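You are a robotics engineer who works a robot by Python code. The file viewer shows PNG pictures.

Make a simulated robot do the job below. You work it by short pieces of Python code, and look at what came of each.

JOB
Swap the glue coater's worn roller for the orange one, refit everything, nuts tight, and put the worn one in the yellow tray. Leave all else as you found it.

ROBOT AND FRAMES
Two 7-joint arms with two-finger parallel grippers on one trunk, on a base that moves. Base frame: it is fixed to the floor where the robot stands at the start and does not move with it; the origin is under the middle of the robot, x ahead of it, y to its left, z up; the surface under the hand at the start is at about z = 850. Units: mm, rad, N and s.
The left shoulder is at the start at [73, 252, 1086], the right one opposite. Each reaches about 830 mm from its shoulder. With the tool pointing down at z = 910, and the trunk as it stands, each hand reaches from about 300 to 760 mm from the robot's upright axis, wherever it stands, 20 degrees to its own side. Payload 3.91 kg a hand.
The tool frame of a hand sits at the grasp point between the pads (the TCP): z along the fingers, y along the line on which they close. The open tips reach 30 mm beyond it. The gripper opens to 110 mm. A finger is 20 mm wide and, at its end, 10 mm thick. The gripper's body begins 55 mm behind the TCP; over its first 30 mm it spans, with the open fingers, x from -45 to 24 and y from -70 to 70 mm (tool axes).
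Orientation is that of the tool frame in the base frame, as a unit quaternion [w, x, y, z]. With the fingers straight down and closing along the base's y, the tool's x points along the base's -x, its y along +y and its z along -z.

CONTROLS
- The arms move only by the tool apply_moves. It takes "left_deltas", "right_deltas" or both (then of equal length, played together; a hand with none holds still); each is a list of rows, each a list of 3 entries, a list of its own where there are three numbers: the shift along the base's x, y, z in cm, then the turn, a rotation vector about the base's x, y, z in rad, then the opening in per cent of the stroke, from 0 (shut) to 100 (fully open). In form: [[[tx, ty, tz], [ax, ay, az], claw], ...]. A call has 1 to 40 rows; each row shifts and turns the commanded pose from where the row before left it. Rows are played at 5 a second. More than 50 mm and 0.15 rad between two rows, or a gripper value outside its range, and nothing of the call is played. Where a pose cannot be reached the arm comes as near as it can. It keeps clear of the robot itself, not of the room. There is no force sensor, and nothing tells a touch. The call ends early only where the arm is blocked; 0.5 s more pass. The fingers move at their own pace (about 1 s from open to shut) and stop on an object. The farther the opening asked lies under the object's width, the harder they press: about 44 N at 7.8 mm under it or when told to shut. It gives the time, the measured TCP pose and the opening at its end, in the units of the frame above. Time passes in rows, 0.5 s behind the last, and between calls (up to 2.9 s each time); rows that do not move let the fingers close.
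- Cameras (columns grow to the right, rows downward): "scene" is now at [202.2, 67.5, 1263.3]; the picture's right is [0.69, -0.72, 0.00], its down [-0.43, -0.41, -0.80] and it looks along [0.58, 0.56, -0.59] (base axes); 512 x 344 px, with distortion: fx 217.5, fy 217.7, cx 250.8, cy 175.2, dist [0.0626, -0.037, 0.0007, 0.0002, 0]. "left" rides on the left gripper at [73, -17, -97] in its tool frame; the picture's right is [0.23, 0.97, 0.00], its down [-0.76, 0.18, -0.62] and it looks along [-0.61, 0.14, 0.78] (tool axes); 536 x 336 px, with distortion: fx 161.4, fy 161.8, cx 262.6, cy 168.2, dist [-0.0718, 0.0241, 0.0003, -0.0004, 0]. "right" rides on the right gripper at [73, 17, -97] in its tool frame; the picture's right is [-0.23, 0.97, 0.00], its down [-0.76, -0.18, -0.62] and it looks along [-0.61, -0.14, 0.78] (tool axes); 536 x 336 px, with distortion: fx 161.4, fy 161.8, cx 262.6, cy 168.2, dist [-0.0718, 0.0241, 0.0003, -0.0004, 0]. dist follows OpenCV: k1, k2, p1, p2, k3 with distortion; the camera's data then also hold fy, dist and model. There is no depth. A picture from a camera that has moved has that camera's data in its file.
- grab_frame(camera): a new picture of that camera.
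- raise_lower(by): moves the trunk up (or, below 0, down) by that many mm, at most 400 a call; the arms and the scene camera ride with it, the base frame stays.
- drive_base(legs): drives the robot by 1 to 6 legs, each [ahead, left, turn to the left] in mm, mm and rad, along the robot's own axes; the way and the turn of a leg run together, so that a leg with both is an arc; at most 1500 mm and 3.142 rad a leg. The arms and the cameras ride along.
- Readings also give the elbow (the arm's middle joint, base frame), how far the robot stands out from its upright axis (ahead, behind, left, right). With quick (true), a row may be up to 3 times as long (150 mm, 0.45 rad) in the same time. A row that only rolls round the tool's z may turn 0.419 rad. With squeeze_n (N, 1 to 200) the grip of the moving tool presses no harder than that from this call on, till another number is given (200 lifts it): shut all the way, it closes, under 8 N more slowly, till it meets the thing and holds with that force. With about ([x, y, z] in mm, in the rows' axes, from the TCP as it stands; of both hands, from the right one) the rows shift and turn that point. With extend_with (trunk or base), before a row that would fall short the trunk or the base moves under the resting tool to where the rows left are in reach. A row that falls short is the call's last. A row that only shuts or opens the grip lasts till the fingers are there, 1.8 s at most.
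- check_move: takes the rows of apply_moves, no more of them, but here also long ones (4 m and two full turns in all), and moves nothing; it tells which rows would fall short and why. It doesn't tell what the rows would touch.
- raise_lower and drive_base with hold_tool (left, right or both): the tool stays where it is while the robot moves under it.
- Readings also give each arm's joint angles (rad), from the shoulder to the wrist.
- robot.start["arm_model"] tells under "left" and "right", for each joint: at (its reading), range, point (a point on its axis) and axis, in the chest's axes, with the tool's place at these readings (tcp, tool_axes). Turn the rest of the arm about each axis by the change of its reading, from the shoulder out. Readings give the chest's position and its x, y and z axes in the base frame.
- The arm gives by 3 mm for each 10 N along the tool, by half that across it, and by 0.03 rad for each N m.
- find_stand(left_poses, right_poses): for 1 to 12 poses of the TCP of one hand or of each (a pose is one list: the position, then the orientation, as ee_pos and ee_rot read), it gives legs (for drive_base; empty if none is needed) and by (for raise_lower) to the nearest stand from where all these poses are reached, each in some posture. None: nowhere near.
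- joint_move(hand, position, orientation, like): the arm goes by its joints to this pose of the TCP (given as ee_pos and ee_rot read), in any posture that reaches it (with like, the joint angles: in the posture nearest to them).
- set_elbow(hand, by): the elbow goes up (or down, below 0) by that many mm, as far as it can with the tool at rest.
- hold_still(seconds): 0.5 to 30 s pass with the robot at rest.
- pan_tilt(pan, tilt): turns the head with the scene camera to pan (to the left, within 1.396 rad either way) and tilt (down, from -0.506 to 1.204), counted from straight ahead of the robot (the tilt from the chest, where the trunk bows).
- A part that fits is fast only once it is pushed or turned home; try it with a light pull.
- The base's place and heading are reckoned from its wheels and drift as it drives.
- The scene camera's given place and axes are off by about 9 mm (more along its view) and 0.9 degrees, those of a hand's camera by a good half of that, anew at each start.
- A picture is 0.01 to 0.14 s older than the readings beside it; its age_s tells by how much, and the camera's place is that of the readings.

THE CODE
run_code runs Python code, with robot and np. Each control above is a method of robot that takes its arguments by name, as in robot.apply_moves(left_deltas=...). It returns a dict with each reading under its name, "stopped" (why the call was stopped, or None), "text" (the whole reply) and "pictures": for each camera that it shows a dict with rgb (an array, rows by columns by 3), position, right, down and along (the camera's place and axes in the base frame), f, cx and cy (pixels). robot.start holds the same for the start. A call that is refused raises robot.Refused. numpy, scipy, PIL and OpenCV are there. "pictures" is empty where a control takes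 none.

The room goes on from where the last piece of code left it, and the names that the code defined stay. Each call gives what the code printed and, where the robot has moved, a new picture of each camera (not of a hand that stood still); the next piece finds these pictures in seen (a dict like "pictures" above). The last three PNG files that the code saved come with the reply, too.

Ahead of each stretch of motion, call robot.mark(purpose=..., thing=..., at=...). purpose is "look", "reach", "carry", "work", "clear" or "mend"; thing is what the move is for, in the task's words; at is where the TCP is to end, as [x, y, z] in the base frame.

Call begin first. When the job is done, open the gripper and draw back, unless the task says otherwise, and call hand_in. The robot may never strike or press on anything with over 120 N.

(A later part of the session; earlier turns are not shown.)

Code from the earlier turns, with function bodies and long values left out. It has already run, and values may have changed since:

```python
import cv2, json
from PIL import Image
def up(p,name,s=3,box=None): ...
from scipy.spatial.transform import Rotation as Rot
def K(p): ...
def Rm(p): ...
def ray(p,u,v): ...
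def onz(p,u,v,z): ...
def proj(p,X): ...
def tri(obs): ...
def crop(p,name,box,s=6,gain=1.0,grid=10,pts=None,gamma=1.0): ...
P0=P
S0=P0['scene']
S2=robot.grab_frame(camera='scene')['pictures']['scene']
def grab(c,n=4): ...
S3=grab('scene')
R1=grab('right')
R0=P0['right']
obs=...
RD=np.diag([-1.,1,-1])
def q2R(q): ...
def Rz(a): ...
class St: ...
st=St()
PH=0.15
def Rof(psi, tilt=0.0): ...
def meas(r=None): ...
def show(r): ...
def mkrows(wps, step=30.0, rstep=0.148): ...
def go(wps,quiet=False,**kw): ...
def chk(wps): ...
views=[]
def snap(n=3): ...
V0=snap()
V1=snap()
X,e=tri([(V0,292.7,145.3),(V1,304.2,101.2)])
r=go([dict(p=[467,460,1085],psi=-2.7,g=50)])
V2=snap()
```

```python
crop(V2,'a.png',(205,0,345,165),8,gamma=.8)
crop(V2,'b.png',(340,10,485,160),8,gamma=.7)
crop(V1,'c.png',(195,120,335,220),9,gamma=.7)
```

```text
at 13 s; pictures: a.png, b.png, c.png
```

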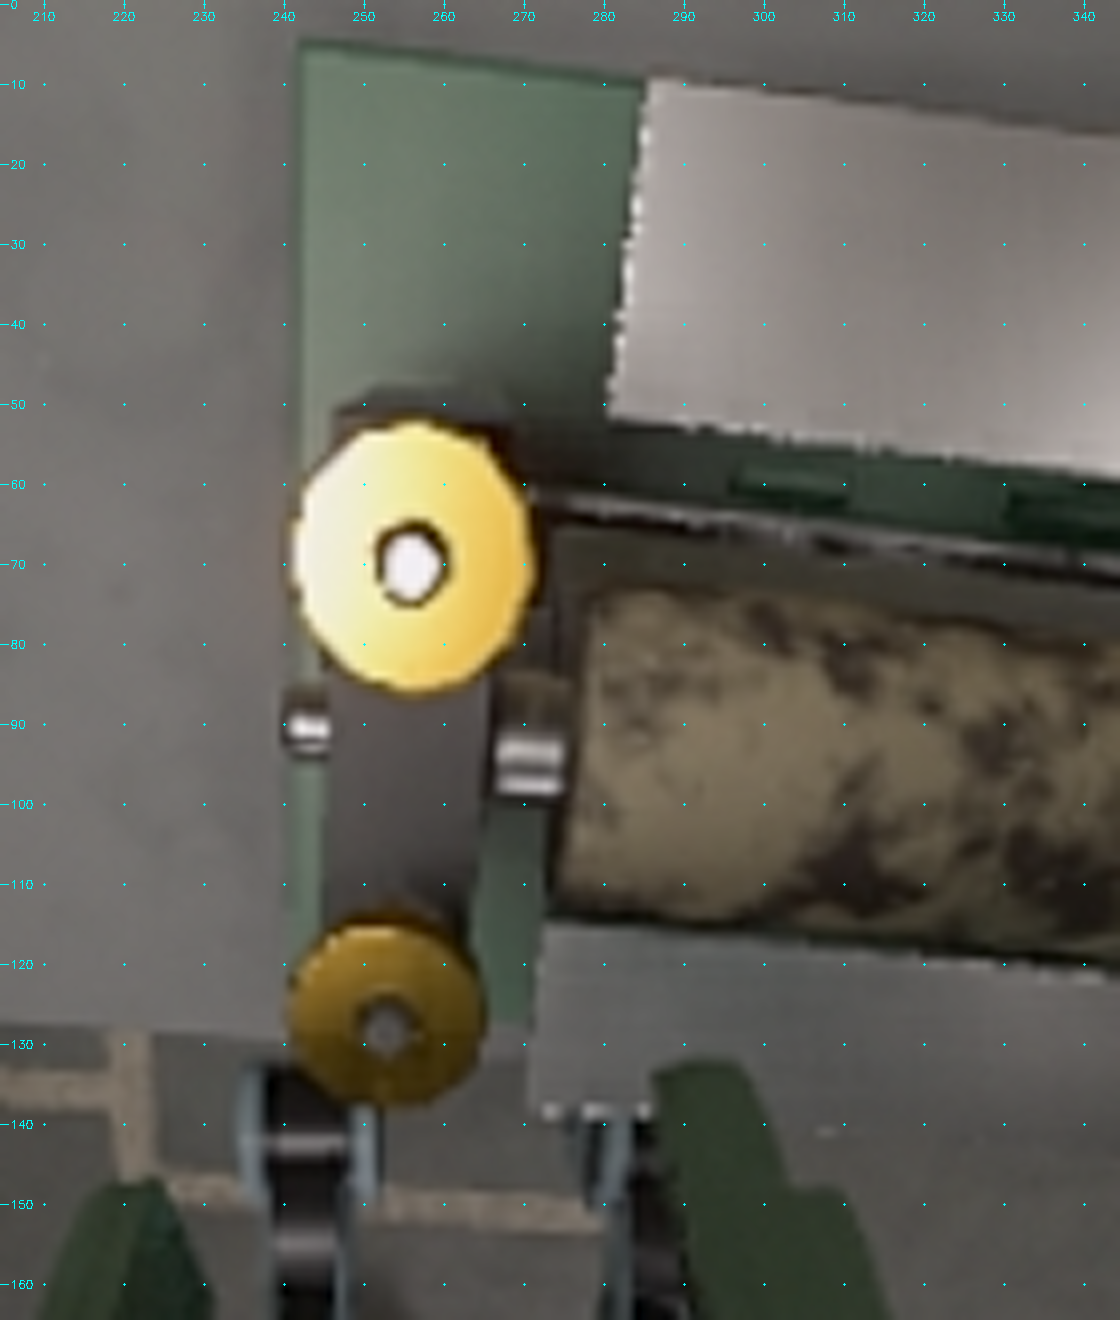

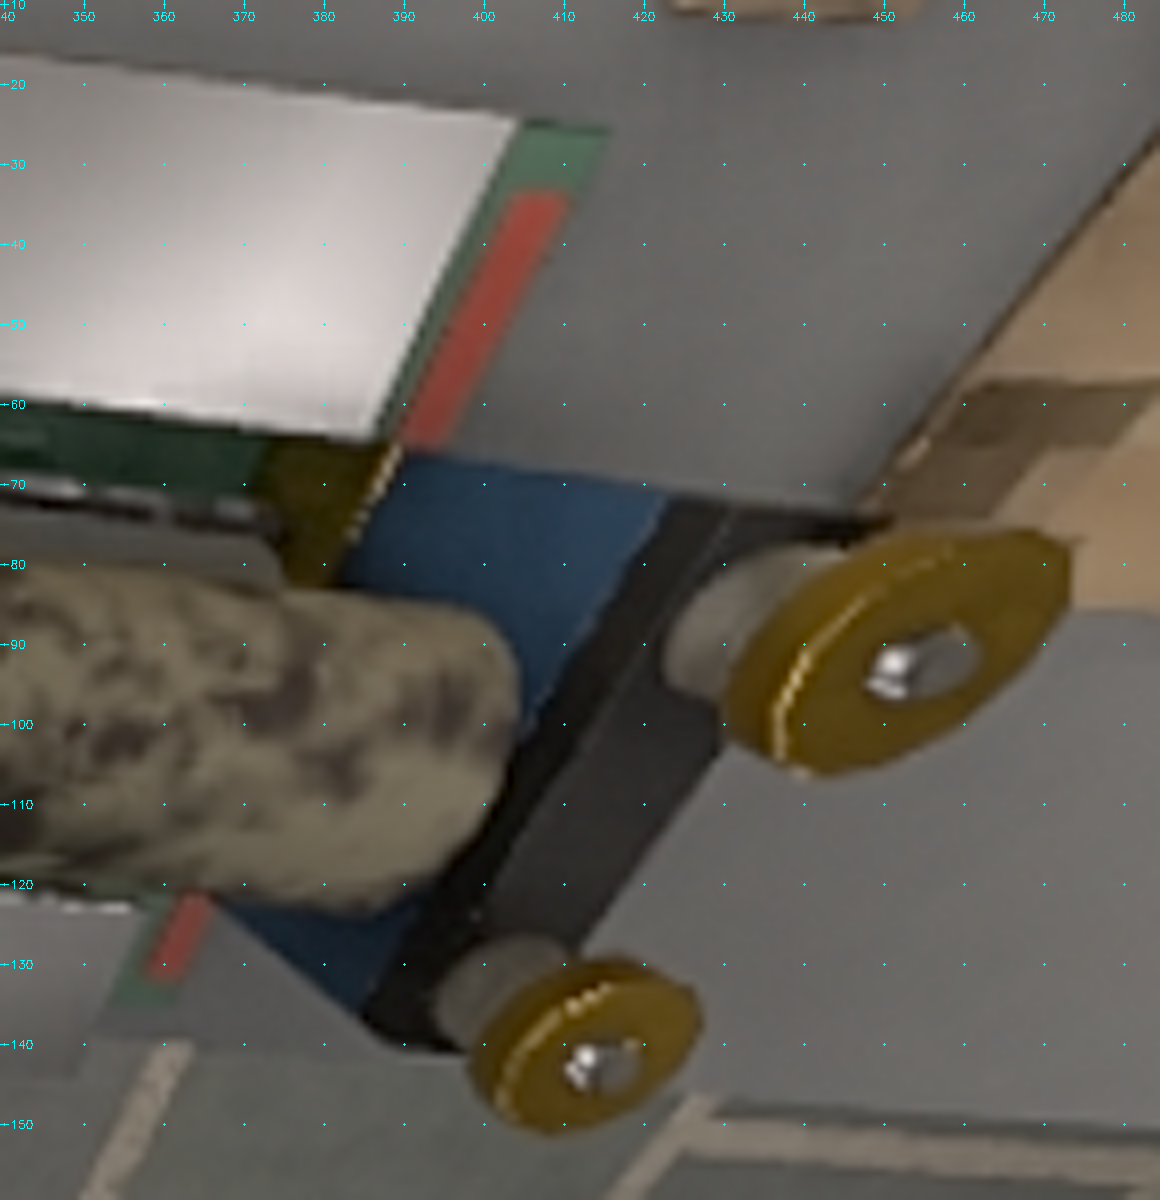

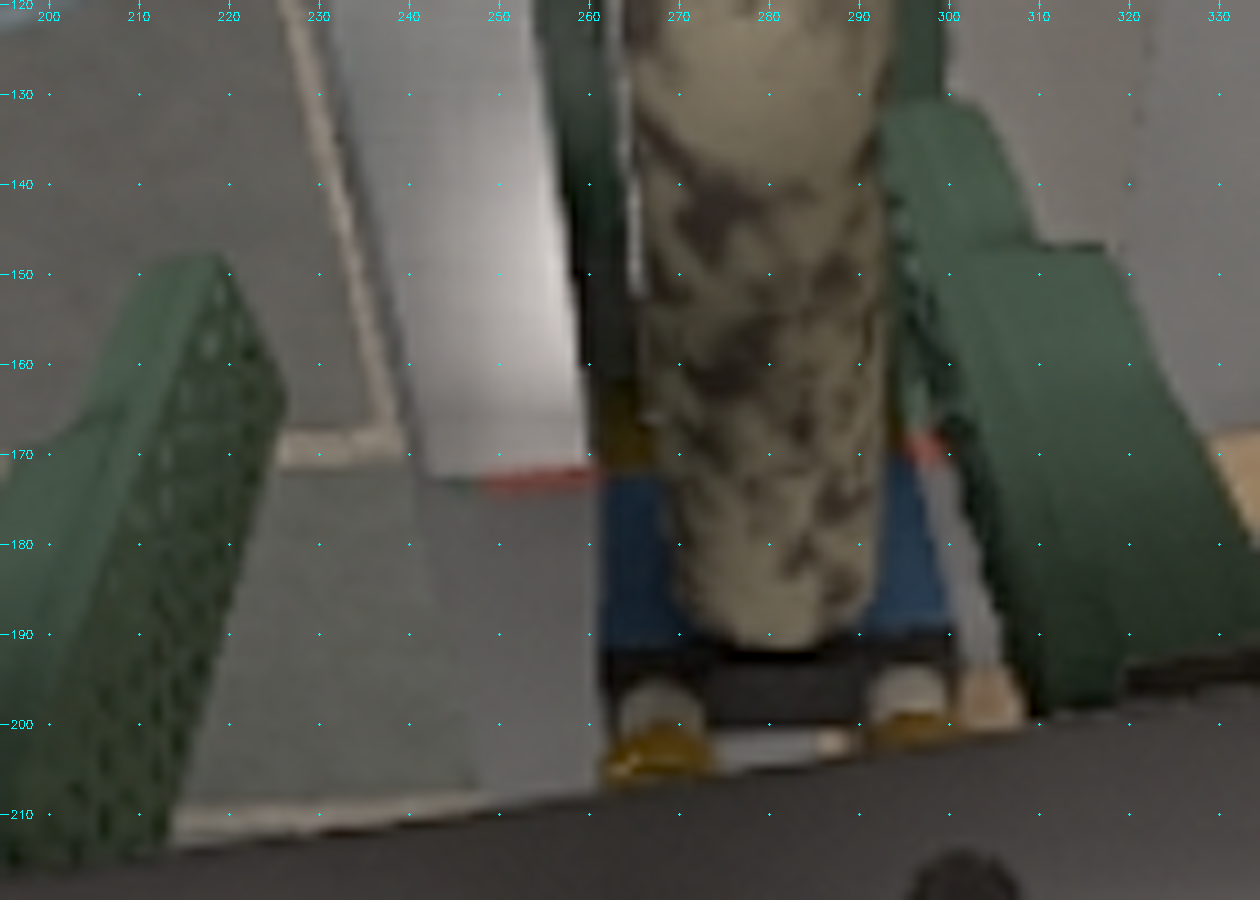

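```python
from scipy.optimize import least_squares
MC=np.array([73,17,-97.]); 
MR=np.array([[-0.2267,0.974,0],[-0.7624,-0.1773,-0.6224],[-0.6062,-0.1412,0.7827]]).T
u_,s_,vt_=np.linalg.svd(MR); MR=u_@vt_
def camof(tp,tR,m,base):
    c=dict(base); Rc=tR@Rot.from_rotvec(m[3:6]).as_matrix()@MR
    c['position']=tp+tR@(MC+m[:3]); c['right'],c['down'],c['along']=Rc.T; return c
def pj(tp,tR,m,X):
    Rc=tR@Rot.from_rotvec(m[3:6]).as_matrix()@MR; o=tp+tR@(MC+m[:3])
    Xc=(np.atleast_2d(X)-o)@Rc; x=Xc[:,0]/Xc[:,2]; y=Xc[:,1]/Xc[:,2]; r2=x*x+y*y
    k1,k2,p1,p2=-0.0718,0.0241,0.0003,-0.0004; d=1+k1*r2+k2*r2*r2
    return np.c_[161.4*(x*d+2*p1*x*y+p2*(r2+2*x*x))+262.6,161.8*(y*d+p1*(r2+2*y*y)+2*p2*x*y)+168.2]
for o in (109.8,66.3,55.6): print(o,pj(np.zeros(3),np.eye(3),np.zeros(6),np.array([[10,-o/2,30],[-10,-o/2,30],[10,o/2,30],[-10,o/2,30]])).tolist())
R0['tp']=np.array(robot.start['right_ee_pos']); R0['tR']=q2R(robot.start['right_ee_rot'])
OB=[(R0,dict(sFR=(421.2,112.5),sBR=(412.8,143.3),pFR=(357.5,63.5),pBR=(358.5,137.5),t1FR=(408,59),t1BR=(405.5,84),rF=(362,67),rB=(361.5,135),t1BL=(520.5,42))),
(V0,dict(sFL=(288.6,112.3),sBL=(292.7,145.3),sFR=(166.6,138.3),pFL=(289.5,53),pFR=(170.5,84.3),t1FL=(261.8,67),t1BL=(266.7,92),t1FR=(185.2,88),t1BR=(195,109.5),rF=(174.8,88.5))),
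(V1,dict(sFL=(257.1,105.9),sBL=(304.7,101.7),pFL=(224.2,68.5),pBL=(323.5,59.8),t1FL=(230.3,108.8),t1FR=(241.7,172.5),t2BL=(325,101.2),rF=(248,173.5))),
(V2,dict(sFL=(252.9,128.2),sBL=(255.8,70.4),sBR=(457.3,92.0),sFR=(416.3,142.9),pBL=(241.8,4.5),pBR=(416,25.8),t2BL=(285.3,9.2),t1BL=(272.5,114.8),t1FL=(270.8,139.3),t1BR=(358.5,123),t1FR=(349,143.8),rF=(360,132),rB=(407,33.5),pFR=(361.5,135.5)))]
FING=[]
def BA(OB,FING=[],verbose=True):
    names=sorted({k for v,o in OB for k in o if sum(k in o2 for _,o2 in OB)>1})
    X0=[tri([(v,*o[k]) for v,o in OB if k in o])[0] for k in names]; nv=len(OB)
    def unpack(x): return x[:6],x[6:6+6*nv].reshape(nv,6),x[6+6*nv:].reshape(-1,3)
    def res(x,det=False):
        m,d,X=unpack(x); out=[m[:3]/3.5,m[3:]/0.007]; D=[]
        for i,(v,o) in enumerate(OB):
            sp=(np.array([8,8,1.5]),np.array([.003,.003,.012])) if v is R0 else (np.array([.8,.8,.8]),np.array([.002,.002,.002]))
            out+= [d[i,:3]/sp[0],d[i,3:]/sp[1]]
            ks=[k for k in o if k in names]
            e=pj(v['tp']+d[i,:3],Rot.from_rotvec(d[i,3:]).as_matrix()@v['tR'],m,X[[names.index(k) for k in ks]])-np.array([o[k] for k in ks])
            out.append(e.ravel()/0.4); D.append(dict(zip(ks,np.round(e,1).tolist())))
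        for Xt,uv,sg in FING: 
            e=(pj(np.zeros(3),np.eye(3),m,np.array(Xt,float))[0]-uv); out.append(e/sg); D.append(np.round(e,1).tolist())
        zs=[X[names.index(k),2] for k in names if k in('sFL','sFR','sBL','sBR')]; out.append((np.array(zs)-np.mean(zs))/0.5)
        return D if det else np.concatenate(out)
    s=least_squares(res,np.r_[np.zeros(6+6*nv),np.ravel(X0)],loss='soft_l1',x_scale='jac')
    m,d,X=unpack(s.x); C=np.linalg.inv(s.jac.T@s.jac); sd=np.sqrt(np.diag(C))
    if verbose:
        print('cost',s.cost,'mount',m[:3],m[3:]*1000,'sd',sd[:3],sd[3:6]*1000)
        for i in range(nv): print(' view',i,d[i,:3],d[i,3:]*1000)
        for j,k in enumerate(names): print(k,X[j],sd[6+6*nv+3*j:][:3])
        if verbose>1: 
            for e in res(s.x,True): print(e)
    return m,dict(zip(names,X)),d
M,PT,dv=BA(OB,verbose=2)
for o in (109.8,66.3,55.6): print(o,pj(np.zeros(3),np.eye(3),M,np.array([[10,-o/2,30],[-10,-o/2,30],[10,o/2,30],[-10,o/2,30]])).round(1).tolist())
```

```text
109.8 [[202.3377930003965, 148.4147426441754], [211.2534937592614, 165.1716883830639], [324.09147324140974, 122.7672299188961], [324.1474243741164, 143.30589957824515]]
66.3 [[224.25821634463838, 143.59892330414496], [231.7759381601153, 161.1254568032068], [298.112371698896, 128.01862358298152], [300.22395139914164, 147.86060985383133]]
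55.6 [[229.84097889925272, 142.38582233514654], [236.98451975298707, 160.10343856093706], [291.82617935616616, 129.30582452591105], [294.42729896930524, 148.97018698353367]]
cost 19.79421963465855 mount [ 0.65  4.94 -0.  ] [-0.71 -6.72 -1.33] sd [1.73 0.99 3.5 ] [2.2  2.91 6.71]
 view 0 [-0.21 12.79  0.62] [ 0.21 -0.63  2.16]
 view 1 [0.1  0.29 0.49] [-0.07  0.09  0.47]
 view 2 [-0.5  -0.19 -0.18] [-0.2  -0.03  1.65]
 view 3 [ 0.36 -0.16 -0.48] [ 0.02  0.06 -3.56]
pBL [580.95 508.18 869.31] [2.64 1.82 9.33]
pBR [614.23 249.64 868.41] [3.25 3.97 7.8 ]
pFL [399.02 485.17 864.5 ] [1.8  1.34 8.81]
pFR [433.11 225.43 868.4 ] [1.88 4.27 7.82]
rB [604.49 256.1  869.15] [3.06 3.83 7.79]
rF [441.01 234.13 871.35] [1.74 4.1  7.76]
sBL [ 522.54  471.73 1012.64] [1.23 0.94 5.43]
sBR [ 549.38  269.25 1012.38] [2.08 3.6  5.38]
sFL [ 465.29  464.05 1012.65] [0.73 0.78 5.4 ]
sFR [ 491.31  262.1  1012.41] [1.5  3.58 5.4 ]
t1BL [454.79 434.49 927.55] [0.88 0.82 6.89]
t1BR [473.94 289.79 928.64] [1.31 3.06 6.77]
t1FL [413.06 428.38 926.13] [1.56 1.05 8.83]
t1FR [433.02 283.   926.29] [1.52 3.18 6.8 ]
t2BL [581.02 450.93 926.56] [2.5  1.18 7.95]
{'sFR': [0.1, -0.3], 'sBR': [0.0, 0.3], 'pFR': [-0.0, -0.0], 'pBR': [-0.0, 0.6], 't1FR': [0.0, 0.0], 't1BR': [-0.1, 0.1], 'rF': [0.0, 0.0], 'rB': [0.0, -0.5], 't1BL': [-0.0, -0.1]}
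{'sFL': [0.0, -0.0], 'sBL': [0.0, -0.0], 'sFR': [-0.1, 0.3], 'pFL': [0.2, -0.2], 'pFR': [-0.3, 0.4], 't1FL': [-0.1, 0.1], 't1BL': [0.2, 0.1], 't1FR': [-0.0, -0.2], 't1BR': [0.3, -0.1], 'rF': [-0.0, -0.1]}
{'sFL': [-0.1, -0.1], 'sBL': [-0.2, -0.0], 'pFL': [0.2, 0.1], 'pBL': [-0.0, 0.0], 't1FL': [-1.7, 0.7], 't1FR': [0.9, -0.0], 't2BL': [0.1, -0.1], 'rF': [0.1, -0.3]}
{'sFL': [0.1, -0.1], 'sBL': [0.0, -0.1], 'sBR': [-0.0, 0.1], 'sFR': [0.0, -0.0], 'pBL': [-0.0, -0.0], 'pBR': [-0.1, 0.1], 't2BL': [0.1, 0.1], 't1BL': [0.1, 0.1], 't1FL': [-0.7, -1.5], 't1BR': [0.1, 0.2], 't1FR': [-0.0, 0.1], 'rF': [0.2, 0.1], 'rB': [0.1, -0.1], 'pFR': [-0.5, -0.0]}
109.8 [[197.3, 149.0], [206.6, 165.6], [317.8, 123.6], [318.3, 143.9]]
66.3 [[219.0, 144.3], [226.8, 161.6], [292.0, 128.8], [294.5, 148.4]]
55.6 [[224.5, 143.1], [232.0, 160.6], [285.8, 130.1], [288.8, 149.5]]
at 13 s; pictures: none, as the robot has not moved
```

```python
S4=grab('scene')
r=go([dict(p=[464.6,465,1058],psi=-4.4,g=45)])
V3=snap(); S5=grab('scene')
crop(V3,'a.png',(0,0,536,230),3,grid=20,gamma=.7)
crop(V3,'b.png',(190,85,320,195),10,gamma=.7)
crop(S5,'c.png',(110,100,230,220),10,gamma=.7)
```

```text
t 15.6 p [ 465.9  463.1 1058.6] dp [ 1.3 -1.9  0.6] drot [-0.001, -0.004, 0.001] psi -4.40 open 49.7 q [2.74, 0.054, -1.841, 1.504, -0.922, 1.424, 2.716]
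at 16 s; pictures: scene, right, a.png, b.png, c.png
```

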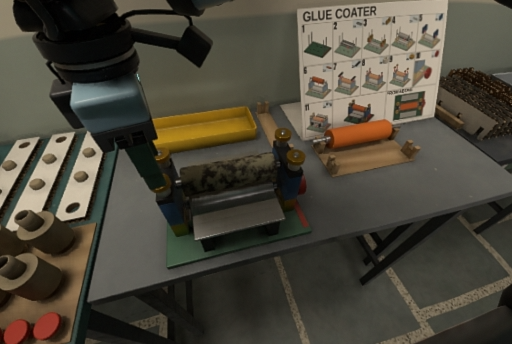

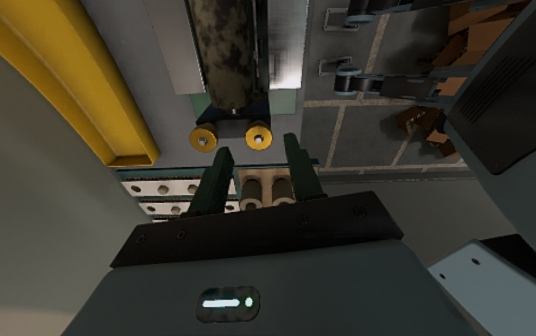

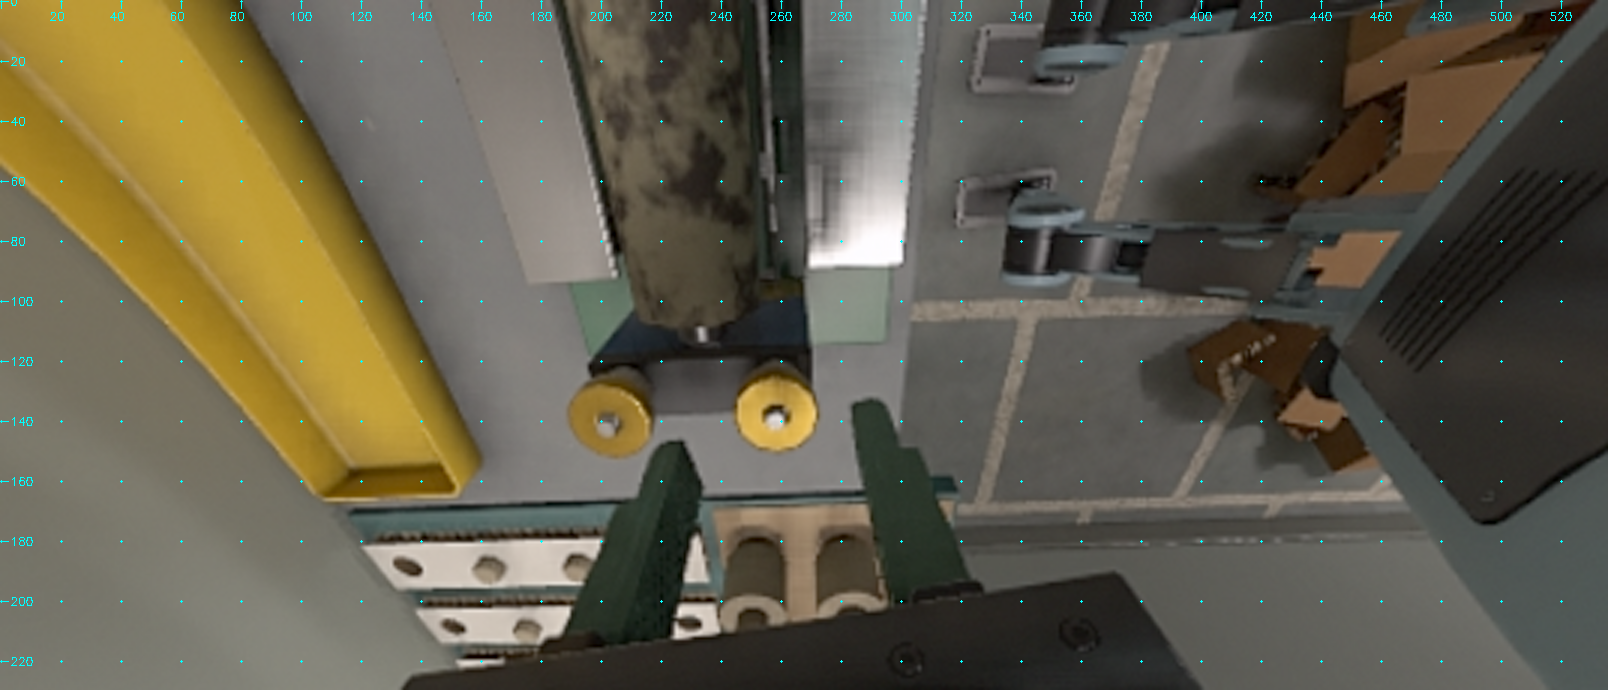

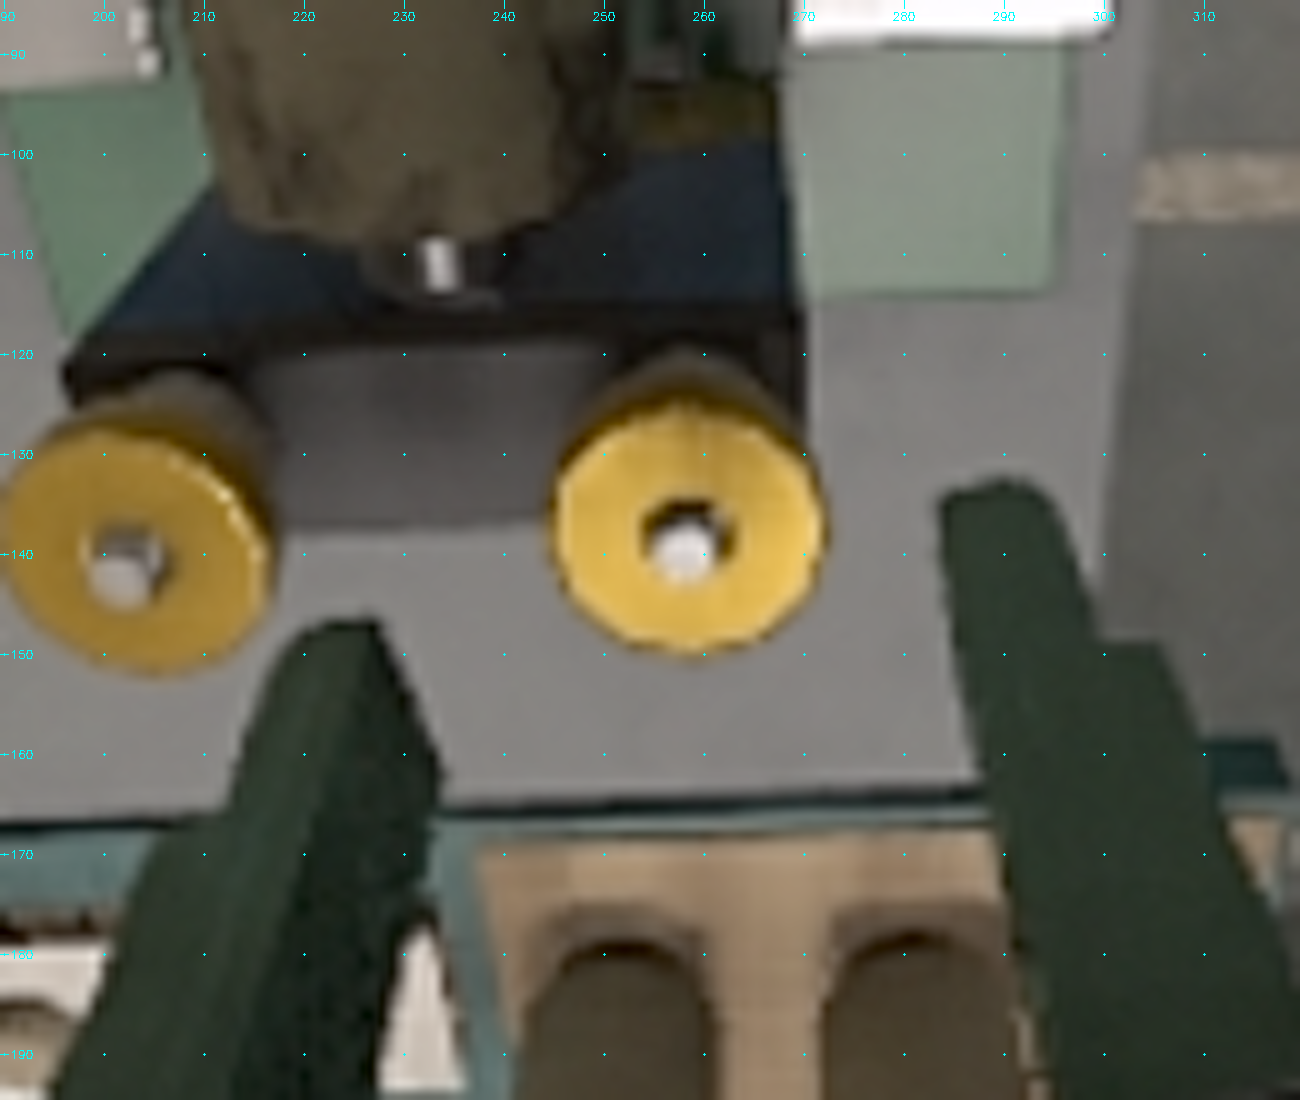

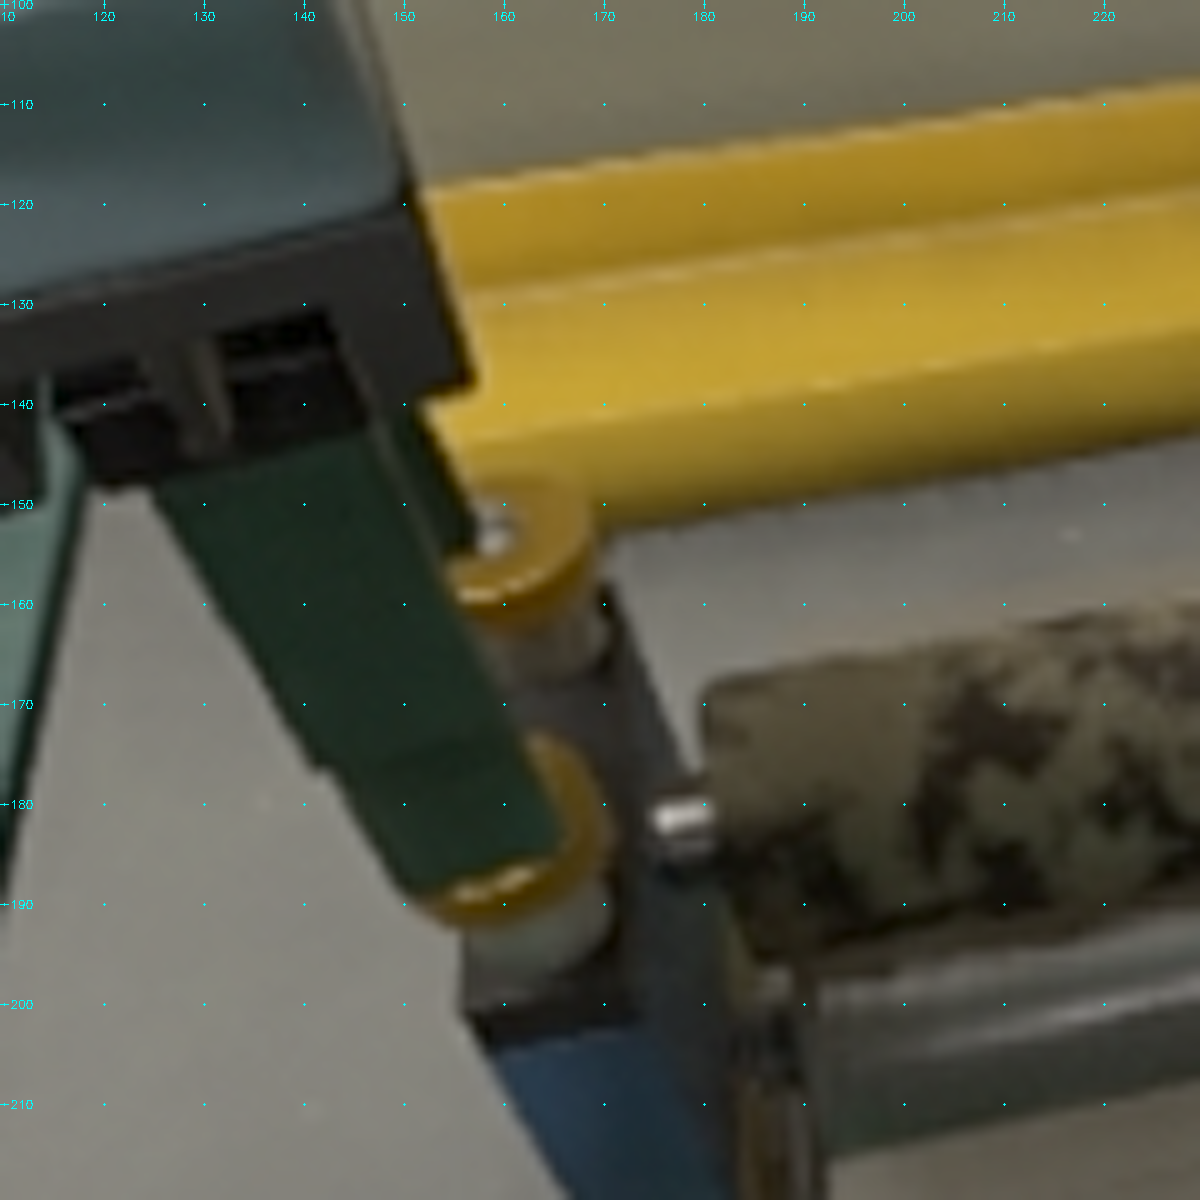

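```python
st.p+=np.array([1.5,-1.5,0.5])
OB[2][1].pop('t1FL'); OB[3][1].pop('t1FL')
OB[3][1]['t2FL']=(280.3,51.5)
OB.append((V3,dict(sFL=(258.2,139.7),sBL=(202.0,142.4),pFL=(294.8,114),t1FL=(300.8,87.8),t1BL=(269.2,89),t2FL=(205.3,92.3),t2BL=(175,93.8))))
FING=[([9.2,-24.85,29.5],(227.2,146.5),1.),([-9.2,-24.85,29.5],(233.8,162.5),1.),([9.2,24.85,29.5],(283.5,134),1.),
([9.2,-54.9,29.5],(197,152.5),1.),([-9.2,-54.9,29.5],(206.5,167),1.),([9.2,54.9,29.5],(317.7,127),1.),([-9.2,54.9,29.5],(318,146),1.)]
M,PT,dv=BA(OB,FING,verbose=2)
def pnp(p,o,PT):
    def mk(x):
        c=dict(p); R=Rot.from_rotvec(x[3:]).as_matrix()@Rm(p); c['position']=p['position']+x[:3]; c['right'],c['down'],c['along']=R.T; return c
    f=lambda x:np.r_[(proj(mk(x),[PT[k] for k in o])-np.array(list(o.values()))).ravel()/.4,x[:3]/10,x[3:]/.02]
    s=least_squares(f,np.zeros(6),x_scale='jac',loss='soft_l1'); print('pnp',s.x[:3],s.x[3:]*1000,(f(s.x)[:-6]*.4).round(1)); return mk(s.x)
so=dict(sFL=(157.7,179.5),sBL=(158.7,151.5),sFR=(295.5,154.2),sBR=(282.7,131.7),pFL=(166,266.3),pFR=(311,230.5),t1FL=(194.3,239.5),t1FR=(285,218),t1BL=(192,215.3),t1BR=(275.5,197.3),rF=(305.5,226.3))
SC=pnp(S3,so,PT)
def sc(p): 
    c=dict(SC); c['rgb']=p['rgb']; return c
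def hc(v,d=None): return camof(v['tp'],v['tR'],M,v)
crop(S4,'a.png',(100,110,220,220),10,gamma=.7,pts=proj(SC,[V2['tp']+V2['tR']@np.array([a,b,30]) for a in(-10,10) for b in (-27.8,27.8,-37.8,37.8)]))
crop(S5,'b.png',(110,110,220,220),10,gamma=.7,pts=proj(SC,[V3['tp']+V3['tR']@np.array([a,b,30]) for a in(-10,10) for b in (24.85,34.85)]))
```

```text
cost 15.81060756695877 mount [2.03 5.22 1.91] [-1.86 -7.58 -0.59] sd [0.73 0.66 1.03] [1.96 2.62 5.32]
 view 0 [-0.33  7.88  0.78] [ 0.32 -0.46  2.52]
 view 1 [0.27 0.2  1.25] [-0.52 -0.42  0.19]
 view 2 [-0.45 -0.25 -0.32] [-0.18 -0.25  0.96]
 view 3 [ 0.05  0.13 -0.47] [ 0.78 -0.1  -3.23]
 view 4 [ 0.09 -0.13 -0.17] [-0.05  0.82  0.61]
pBL [582.33 508.96 864.46] [1.58 1.16 5.13]
pBR [615.92 247.53 863.17] [1.99 2.17 2.92]
pFL [398.83 486.33 860.3 ] [1.03 0.9  3.73]
pFR [432.73 223.18 862.94] [1.51 2.22 3.  ]
rB [606.07 254.07 863.91] [1.9  2.1  2.91]
rF [440.74 232.01 865.85] [1.4  2.09 2.87]
sBL [ 523.18  472.34 1008.72] [0.73 0.64 1.48]
sBR [ 550.37  267.26 1008.53] [1.43 1.9  1.53]
sFL [ 465.35  464.59 1008.73] [0.54 0.54 1.47]
sFR [ 491.58  260.07 1008.53] [1.26 1.83 1.54]
t1BL [454.7  434.53 922.79] [0.63 0.61 2.41]
t1BR [474.04 288.19 923.83] [1.13 1.6  2.31]
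t1FL [412.49 429.07 921.54] [0.87 0.79 3.22]
t1FR [432.66 281.4  921.33] [1.17 1.66 2.32]
t2BL [582.76 450.77 921.09] [1.3  0.89 2.87]
t2FL [540.83 445.65 921.53] [0.93 0.74 2.79]
{'sFR': [0.1, -0.2], 'sBR': [0.0, 0.4], 'pFR': [-0.0, -0.1], 'pBR': [-0.0, 0.6], 't1FR': [0.0, -0.0], 't1BR': [-0.1, 0.1], 'rF': [0.1, -0.0], 'rB': [0.0, -0.4], 't1BL': [-0.1, -0.1]}
{'sFL': [0.0, -0.1], 'sBL': [0.0, -0.2], 'sFR': [-0.2, 0.4], 'pFL': [0.4, 0.1], 'pFR': [-0.4, 0.4], 't1FL': [0.2, 0.1], 't1BL': [0.1, 0.1], 't1FR': [-0.1, -0.2], 't1BR': [0.2, -0.0], 'rF': [-0.1, -0.1]}
{'sFL': [-0.2, -0.0], 'sBL': [-0.3, -0.0], 'pFL': [0.1, 0.1], 'pBL': [-0.1, 0.0], 't1FR': [0.9, 0.1], 't2BL': [0.1, 0.0], 'rF': [0.1, -0.2]}
{'sFL': [0.1, -0.1], 'sBL': [-0.1, -0.0], 'sBR': [-0.0, 0.1], 'sFR': [-0.0, -0.1], 'pBL': [-0.0, -0.0], 'pBR': [-0.1, 0.1], 't2BL': [0.4, -0.1], 't1BL': [0.1, 0.1], 't1BR': [-0.0, 0.2], 't1FR': [-0.1, 0.0], 'rF': [0.1, -0.0], 'rB': [0.1, -0.1], 'pFR': [-0.6, -0.1], 't2FL': [-0.0, 0.0]}
{'sFL': [-0.1, 0.0], 'sBL': [-0.3, -0.1], 'pFL': [0.1, -0.2], 't1FL': [0.1, -0.1], 't1BL': [-0.1, 0.1], 't2FL': [-0.0, -0.0], 't2BL': [0.5, 0.2]}
[0.3, -0.6]
[0.5, -0.6]
[-0.9, 0.3]
[0.2, -0.1]
[-0.7, 0.5]
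[0.4, 0.1]
[0.6, -0.3]
pnp [ 8.15 -2.57  0.84] [  4.07   2.75 -11.29] [ 0.1 -0.1 -0.   0.3  0.1  0.4  0.4 -0.1  0.1  0.5  0.1 -0.  -0.4 -0.4 -0.9 -0.3 -0.   0.1 -0.  -0.2  0.1  0. ]
at 16 s; pictures: a.png, b.png
```

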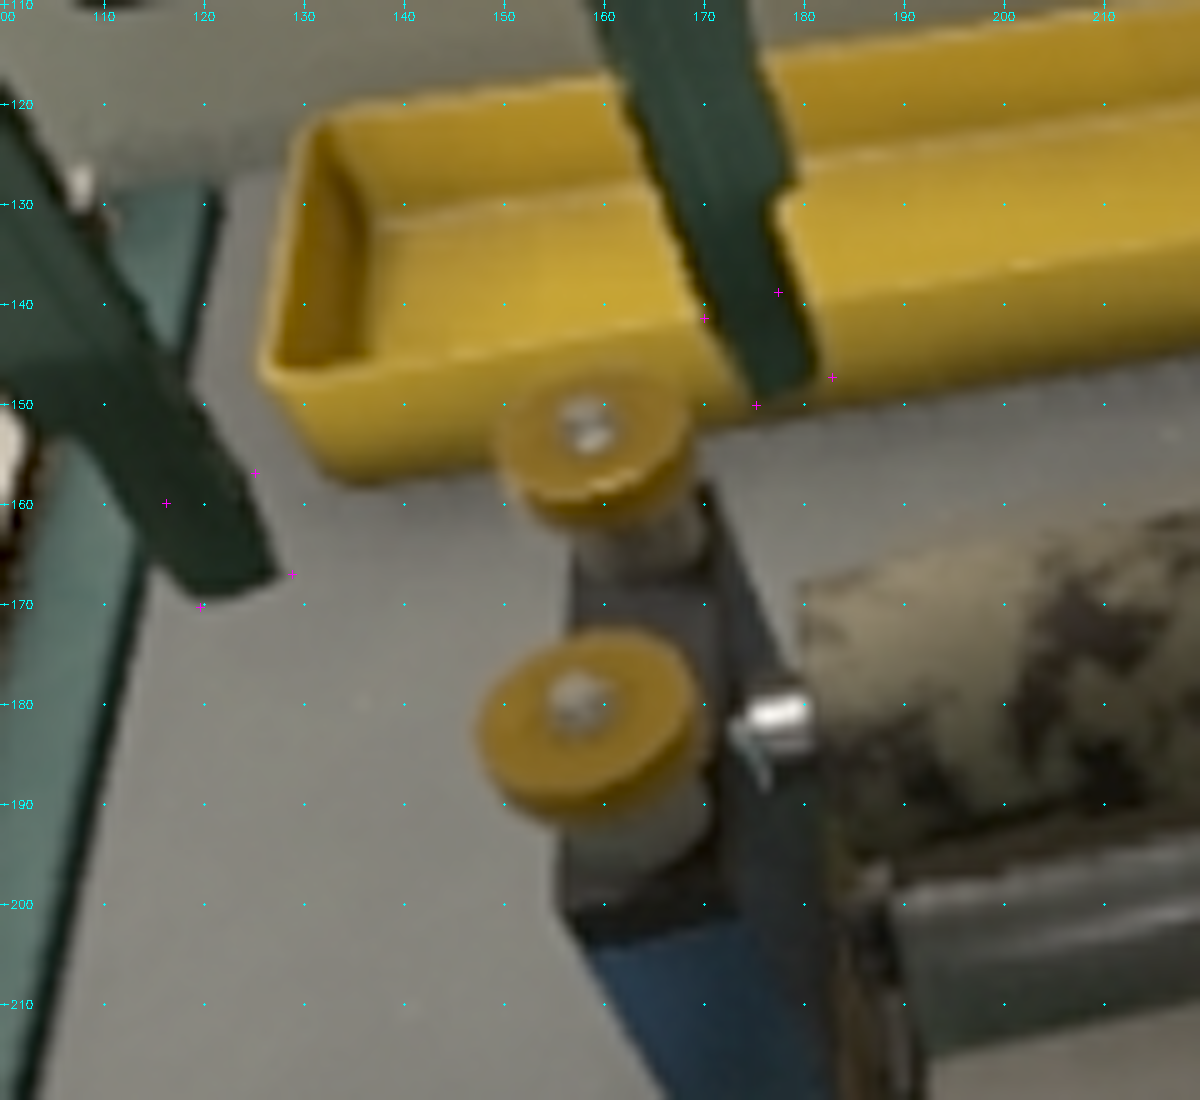

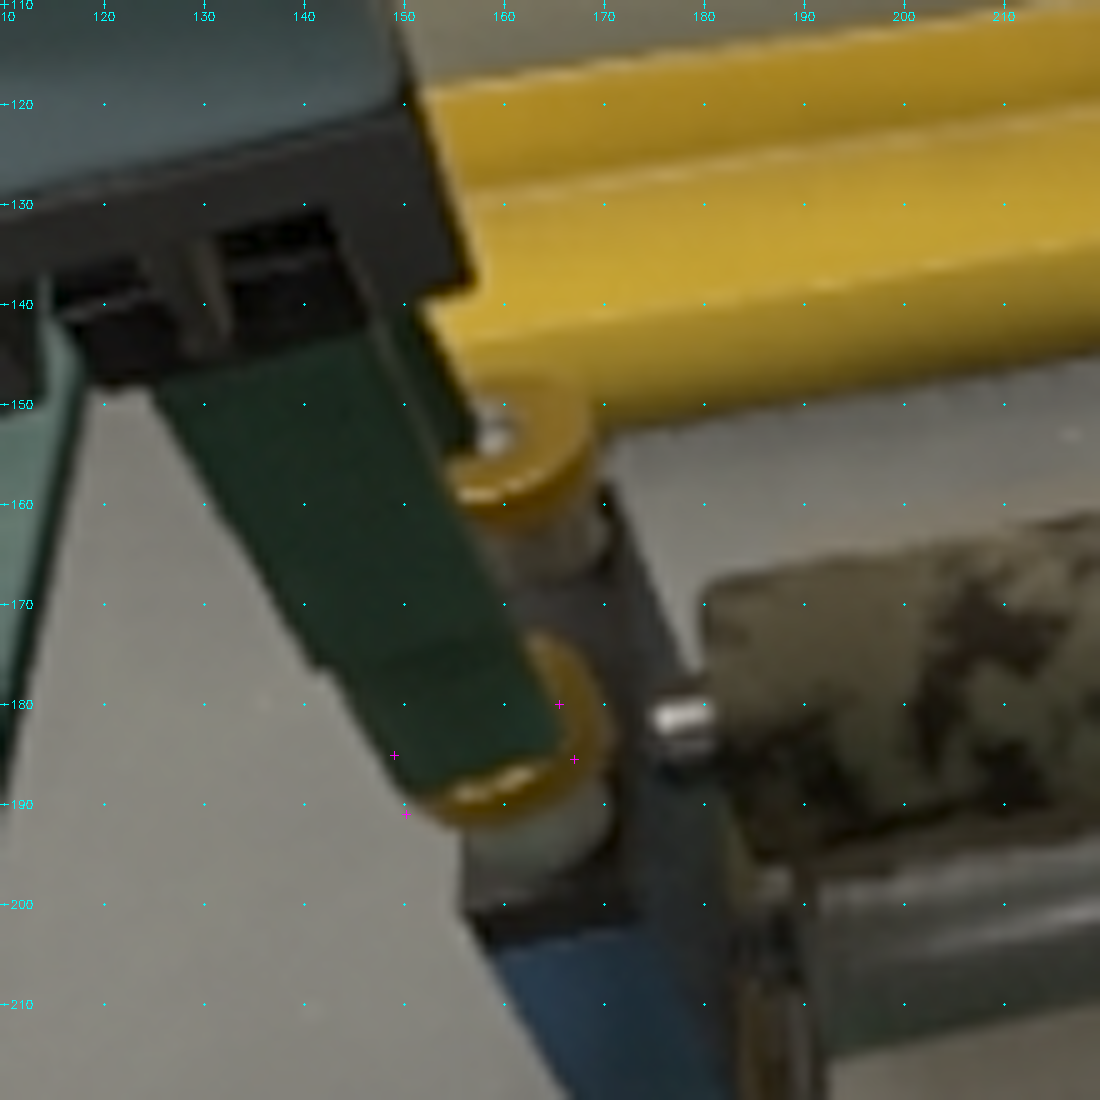

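```python
def vcam(i): 
    v=OB[i][0]; return camof(v['tp']+dv[i,:3],Rot.from_rotvec(dv[i,3:]).as_matrix()@v['tR'],M,v)
C=np.mean([PT[k] for k in('sFL','sFR','sBL','sBR')],0); TH=0.13
EU=np.array([np.cos(TH),np.sin(TH),0]); EV=np.array([-np.sin(TH),np.cos(TH),0])
def W(u,v,z): return np.array([C[0],C[1],0])+u*EU+v*EV+np.array([0,0,z])
def UV(X): X=np.array(X)-np.array([C[0],C[1],0]); return np.array([X@EU,X@EV,X[2]])
def circ(c,r,z,n=48): a=np.linspace(0,2*np.pi,n); return np.c_[c[0]+r*np.cos(a),c[1]+r*np.sin(a),np.full(n,z)]
def rect(u0,u1,v0,v1,z): 
    P=[W(u0,v0,z),W(u1,v0,z),W(u1,v1,z),W(u0,v1,z),W(u0,v0,z)]; return np.concatenate([np.linspace(P[i],P[i+1],8) for i in range(4)])
def over(cam,name,box,curves,s=10,gamma=.6,grid=10):
    crop(cam,name,box,s,gamma=gamma,grid=grid); im=np.array(Image.open(name))
    cols=[(255,0,255),(0,255,0),(255,60,60),(0,200,255),(255,255,0),(255,255,255)]
    for i,c in enumerate(curves):
        uv=(proj(cam,c)-np.array(box[:2])+.5)*s-.5
        cv2.polylines(im,[np.round(uv*16).astype(np.int32)],False,cols[i%6],1,cv2.LINE_AA,4)
    Image.fromarray(im).save(name)
for k in('sFL','sFR','sBL','sBR'): print(k,UV(PT[k]))
def model(zt=1005.5,zb=996.5,zc=982,zd=973,rn=15.3,rs=11):
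    cs=[]
    for k,sg in(('sFL',1),('sBL',1),('sFR',-1),('sBR',-1)):
        c=PT[k]; cs+=[circ(c,rn,zt),circ(c,rn,zb),circ(c,rs,zc),rect(-42,42,sg*103-11,sg*103+11,zc),rect(-42,42,sg*103-11,sg*103+11,zd),circ(c,3,1008.6)]
    return cs
over(vcam(3),'a.png',(375,60,485,160),model(),11)
over(sc(S3),'b.png',(255,120,320,190),model(),16)
over(vcam(4),'c.png',(180,100,290,165),model(),12)
```

```text
sFL [ -29.14  103.17 1008.73]
sFR [ -29.65 -103.02 1008.53]
sBL [  29.2   103.36 1008.72]
sBR [  29.58 -103.51 1008.53]
at 16 s; pictures: a.png, b.png, c.png
```

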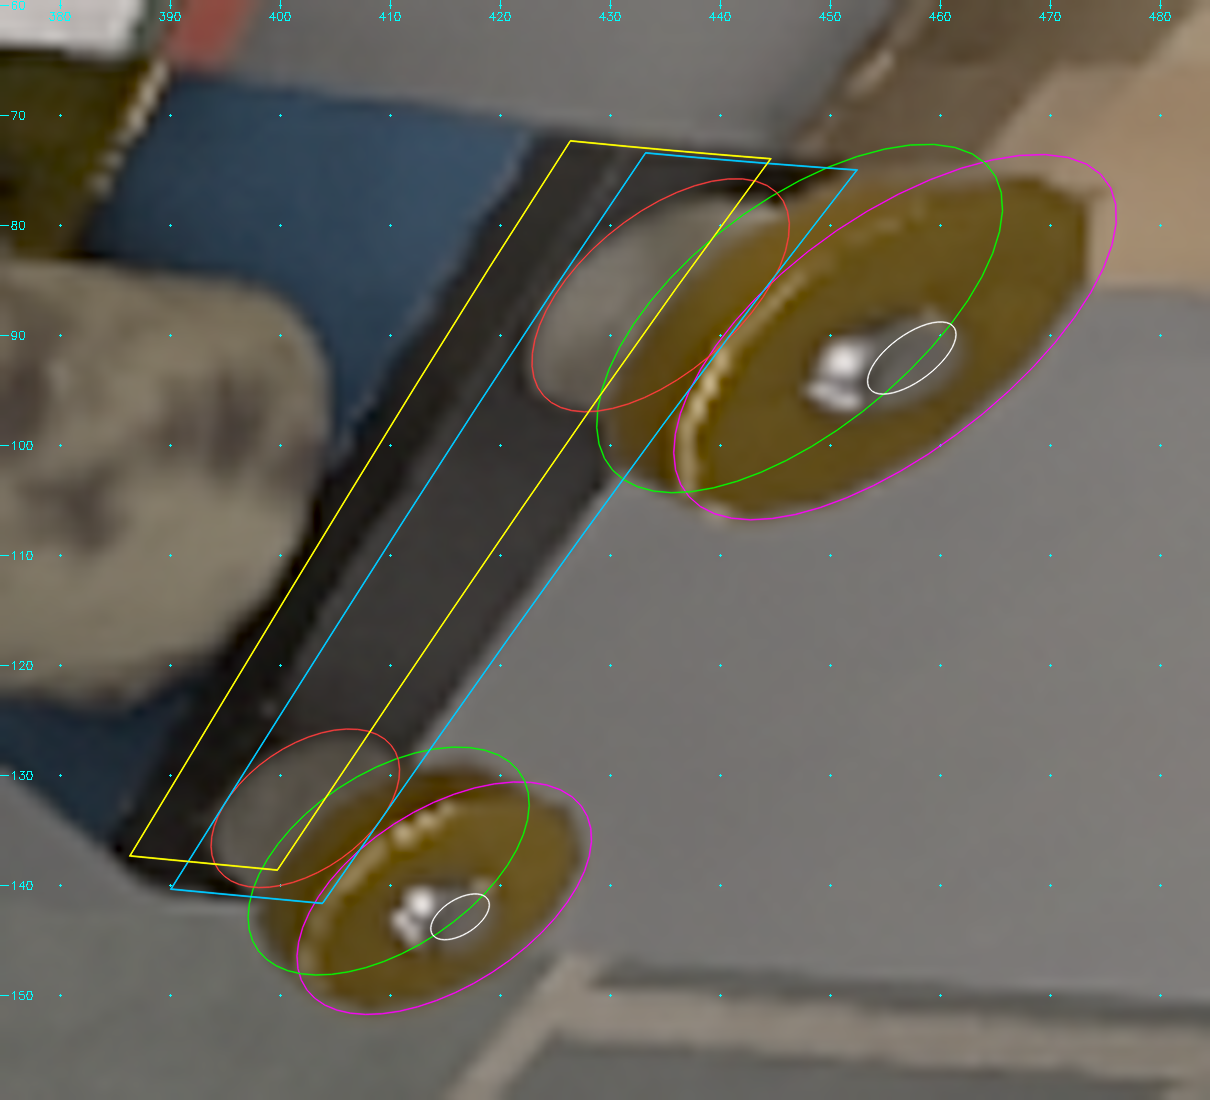

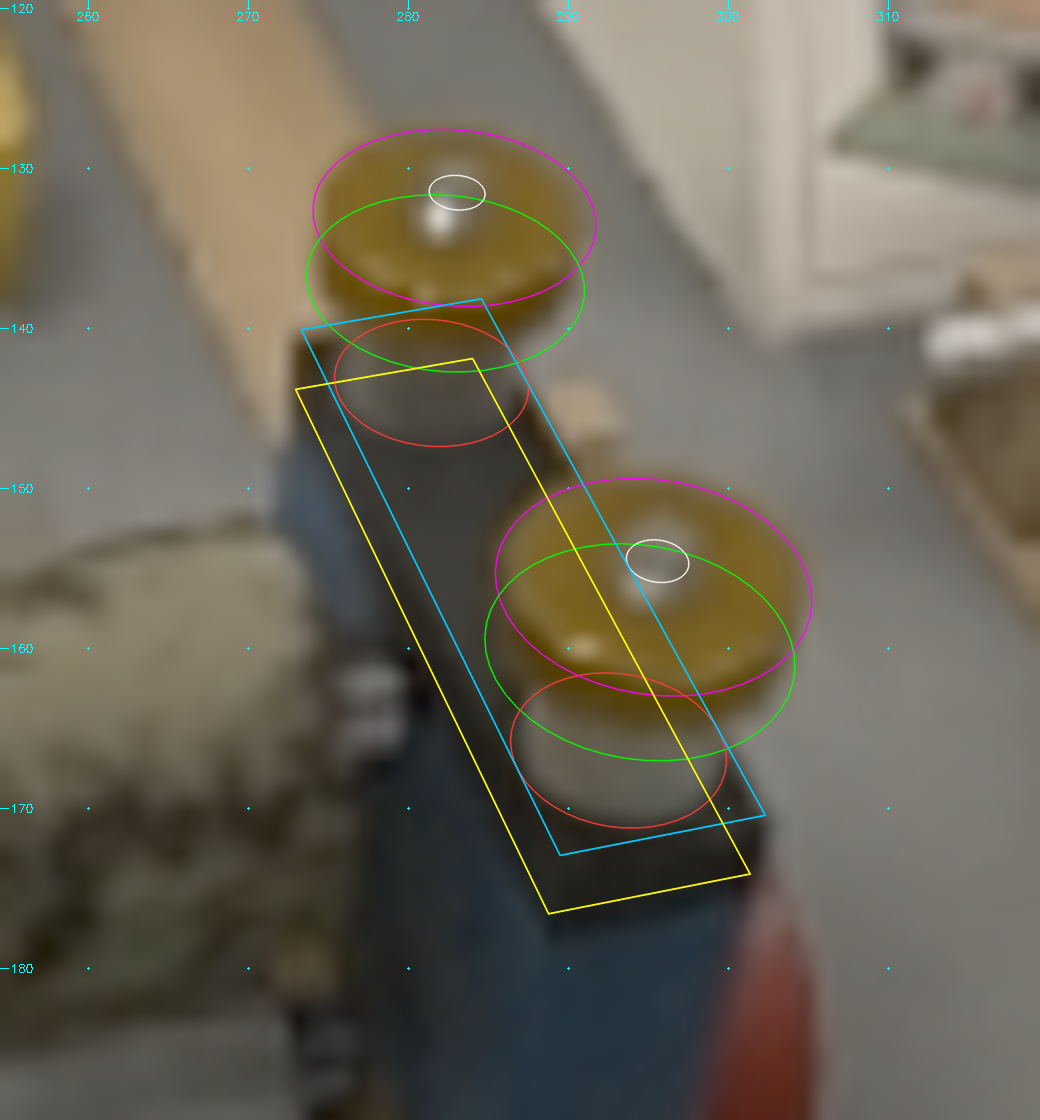

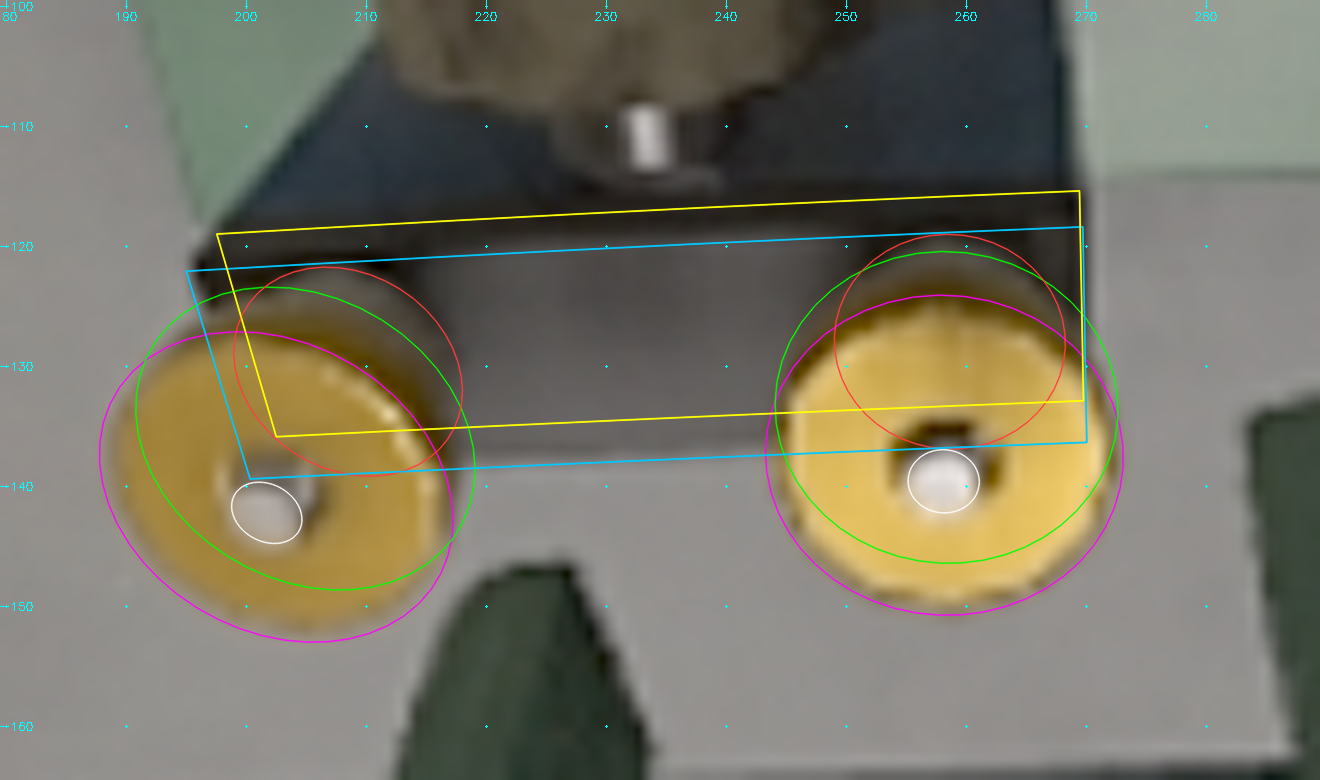

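```python
STUD={k:PT['s'+k][:2].copy() for k in('FL','BL','FR','BR')}
def at(k,z): return np.r_[STUD[k],z]
r=go([dict(p=at('FL',1027.5),g=38,n=3)])
Va=snap(2)
r=go([dict(g=15,n=1)])
Vb=snap(2)
robot.mark(purpose='work',thing='front left nut',at=list(at('FL',1028)))
r=go([dict(psi=-3.5,rstep=0.15)])
Vc=snap(2); S6=grab('scene',2)
def strip(vs,name,box=(215,105,305,185),s=6,gamma=.7):
    ims=[]
    for v in vs: crop(v,name,box,s,gamma=gamma); ims.append(np.array(Image.open(name)))
    Image.fromarray(np.hstack(ims)).save(name)
strip([Va,Vb,Vc],'a.png')
strip([S3,S6],'b.png',(130,130,320,275),4)
```

```text
t 16.7 p [ 465.9  465.4 1026.6] dp [ 0.55  0.81 -0.9 ] drot [0.0, -0.003, 0.001] psi -4.40 open 42.0 q [2.702, 0.047, -1.871, 1.548, -0.96, 1.361, 2.745] 
t 17.2 p [ 465.8  465.3 1026.5] dp [ 0.45  0.71 -1.  ] drot [0.0, -0.003, 0.001] psi -4.40 open 28.2 q [2.702, 0.047, -1.871, 1.548, -0.96, 1.361, 2.745] 
t 18.9 p [ 465.7  466.  1028.1] dp [0.35 1.41 0.6 ] drot [-0.0, -0.002, 0.004] psi -3.50 open 27.3 q [2.59, 0.075, -1.738, 1.55, -1.089, 1.466, 1.908]
at 19 s; pictures: scene, right, a.png, b.png
```

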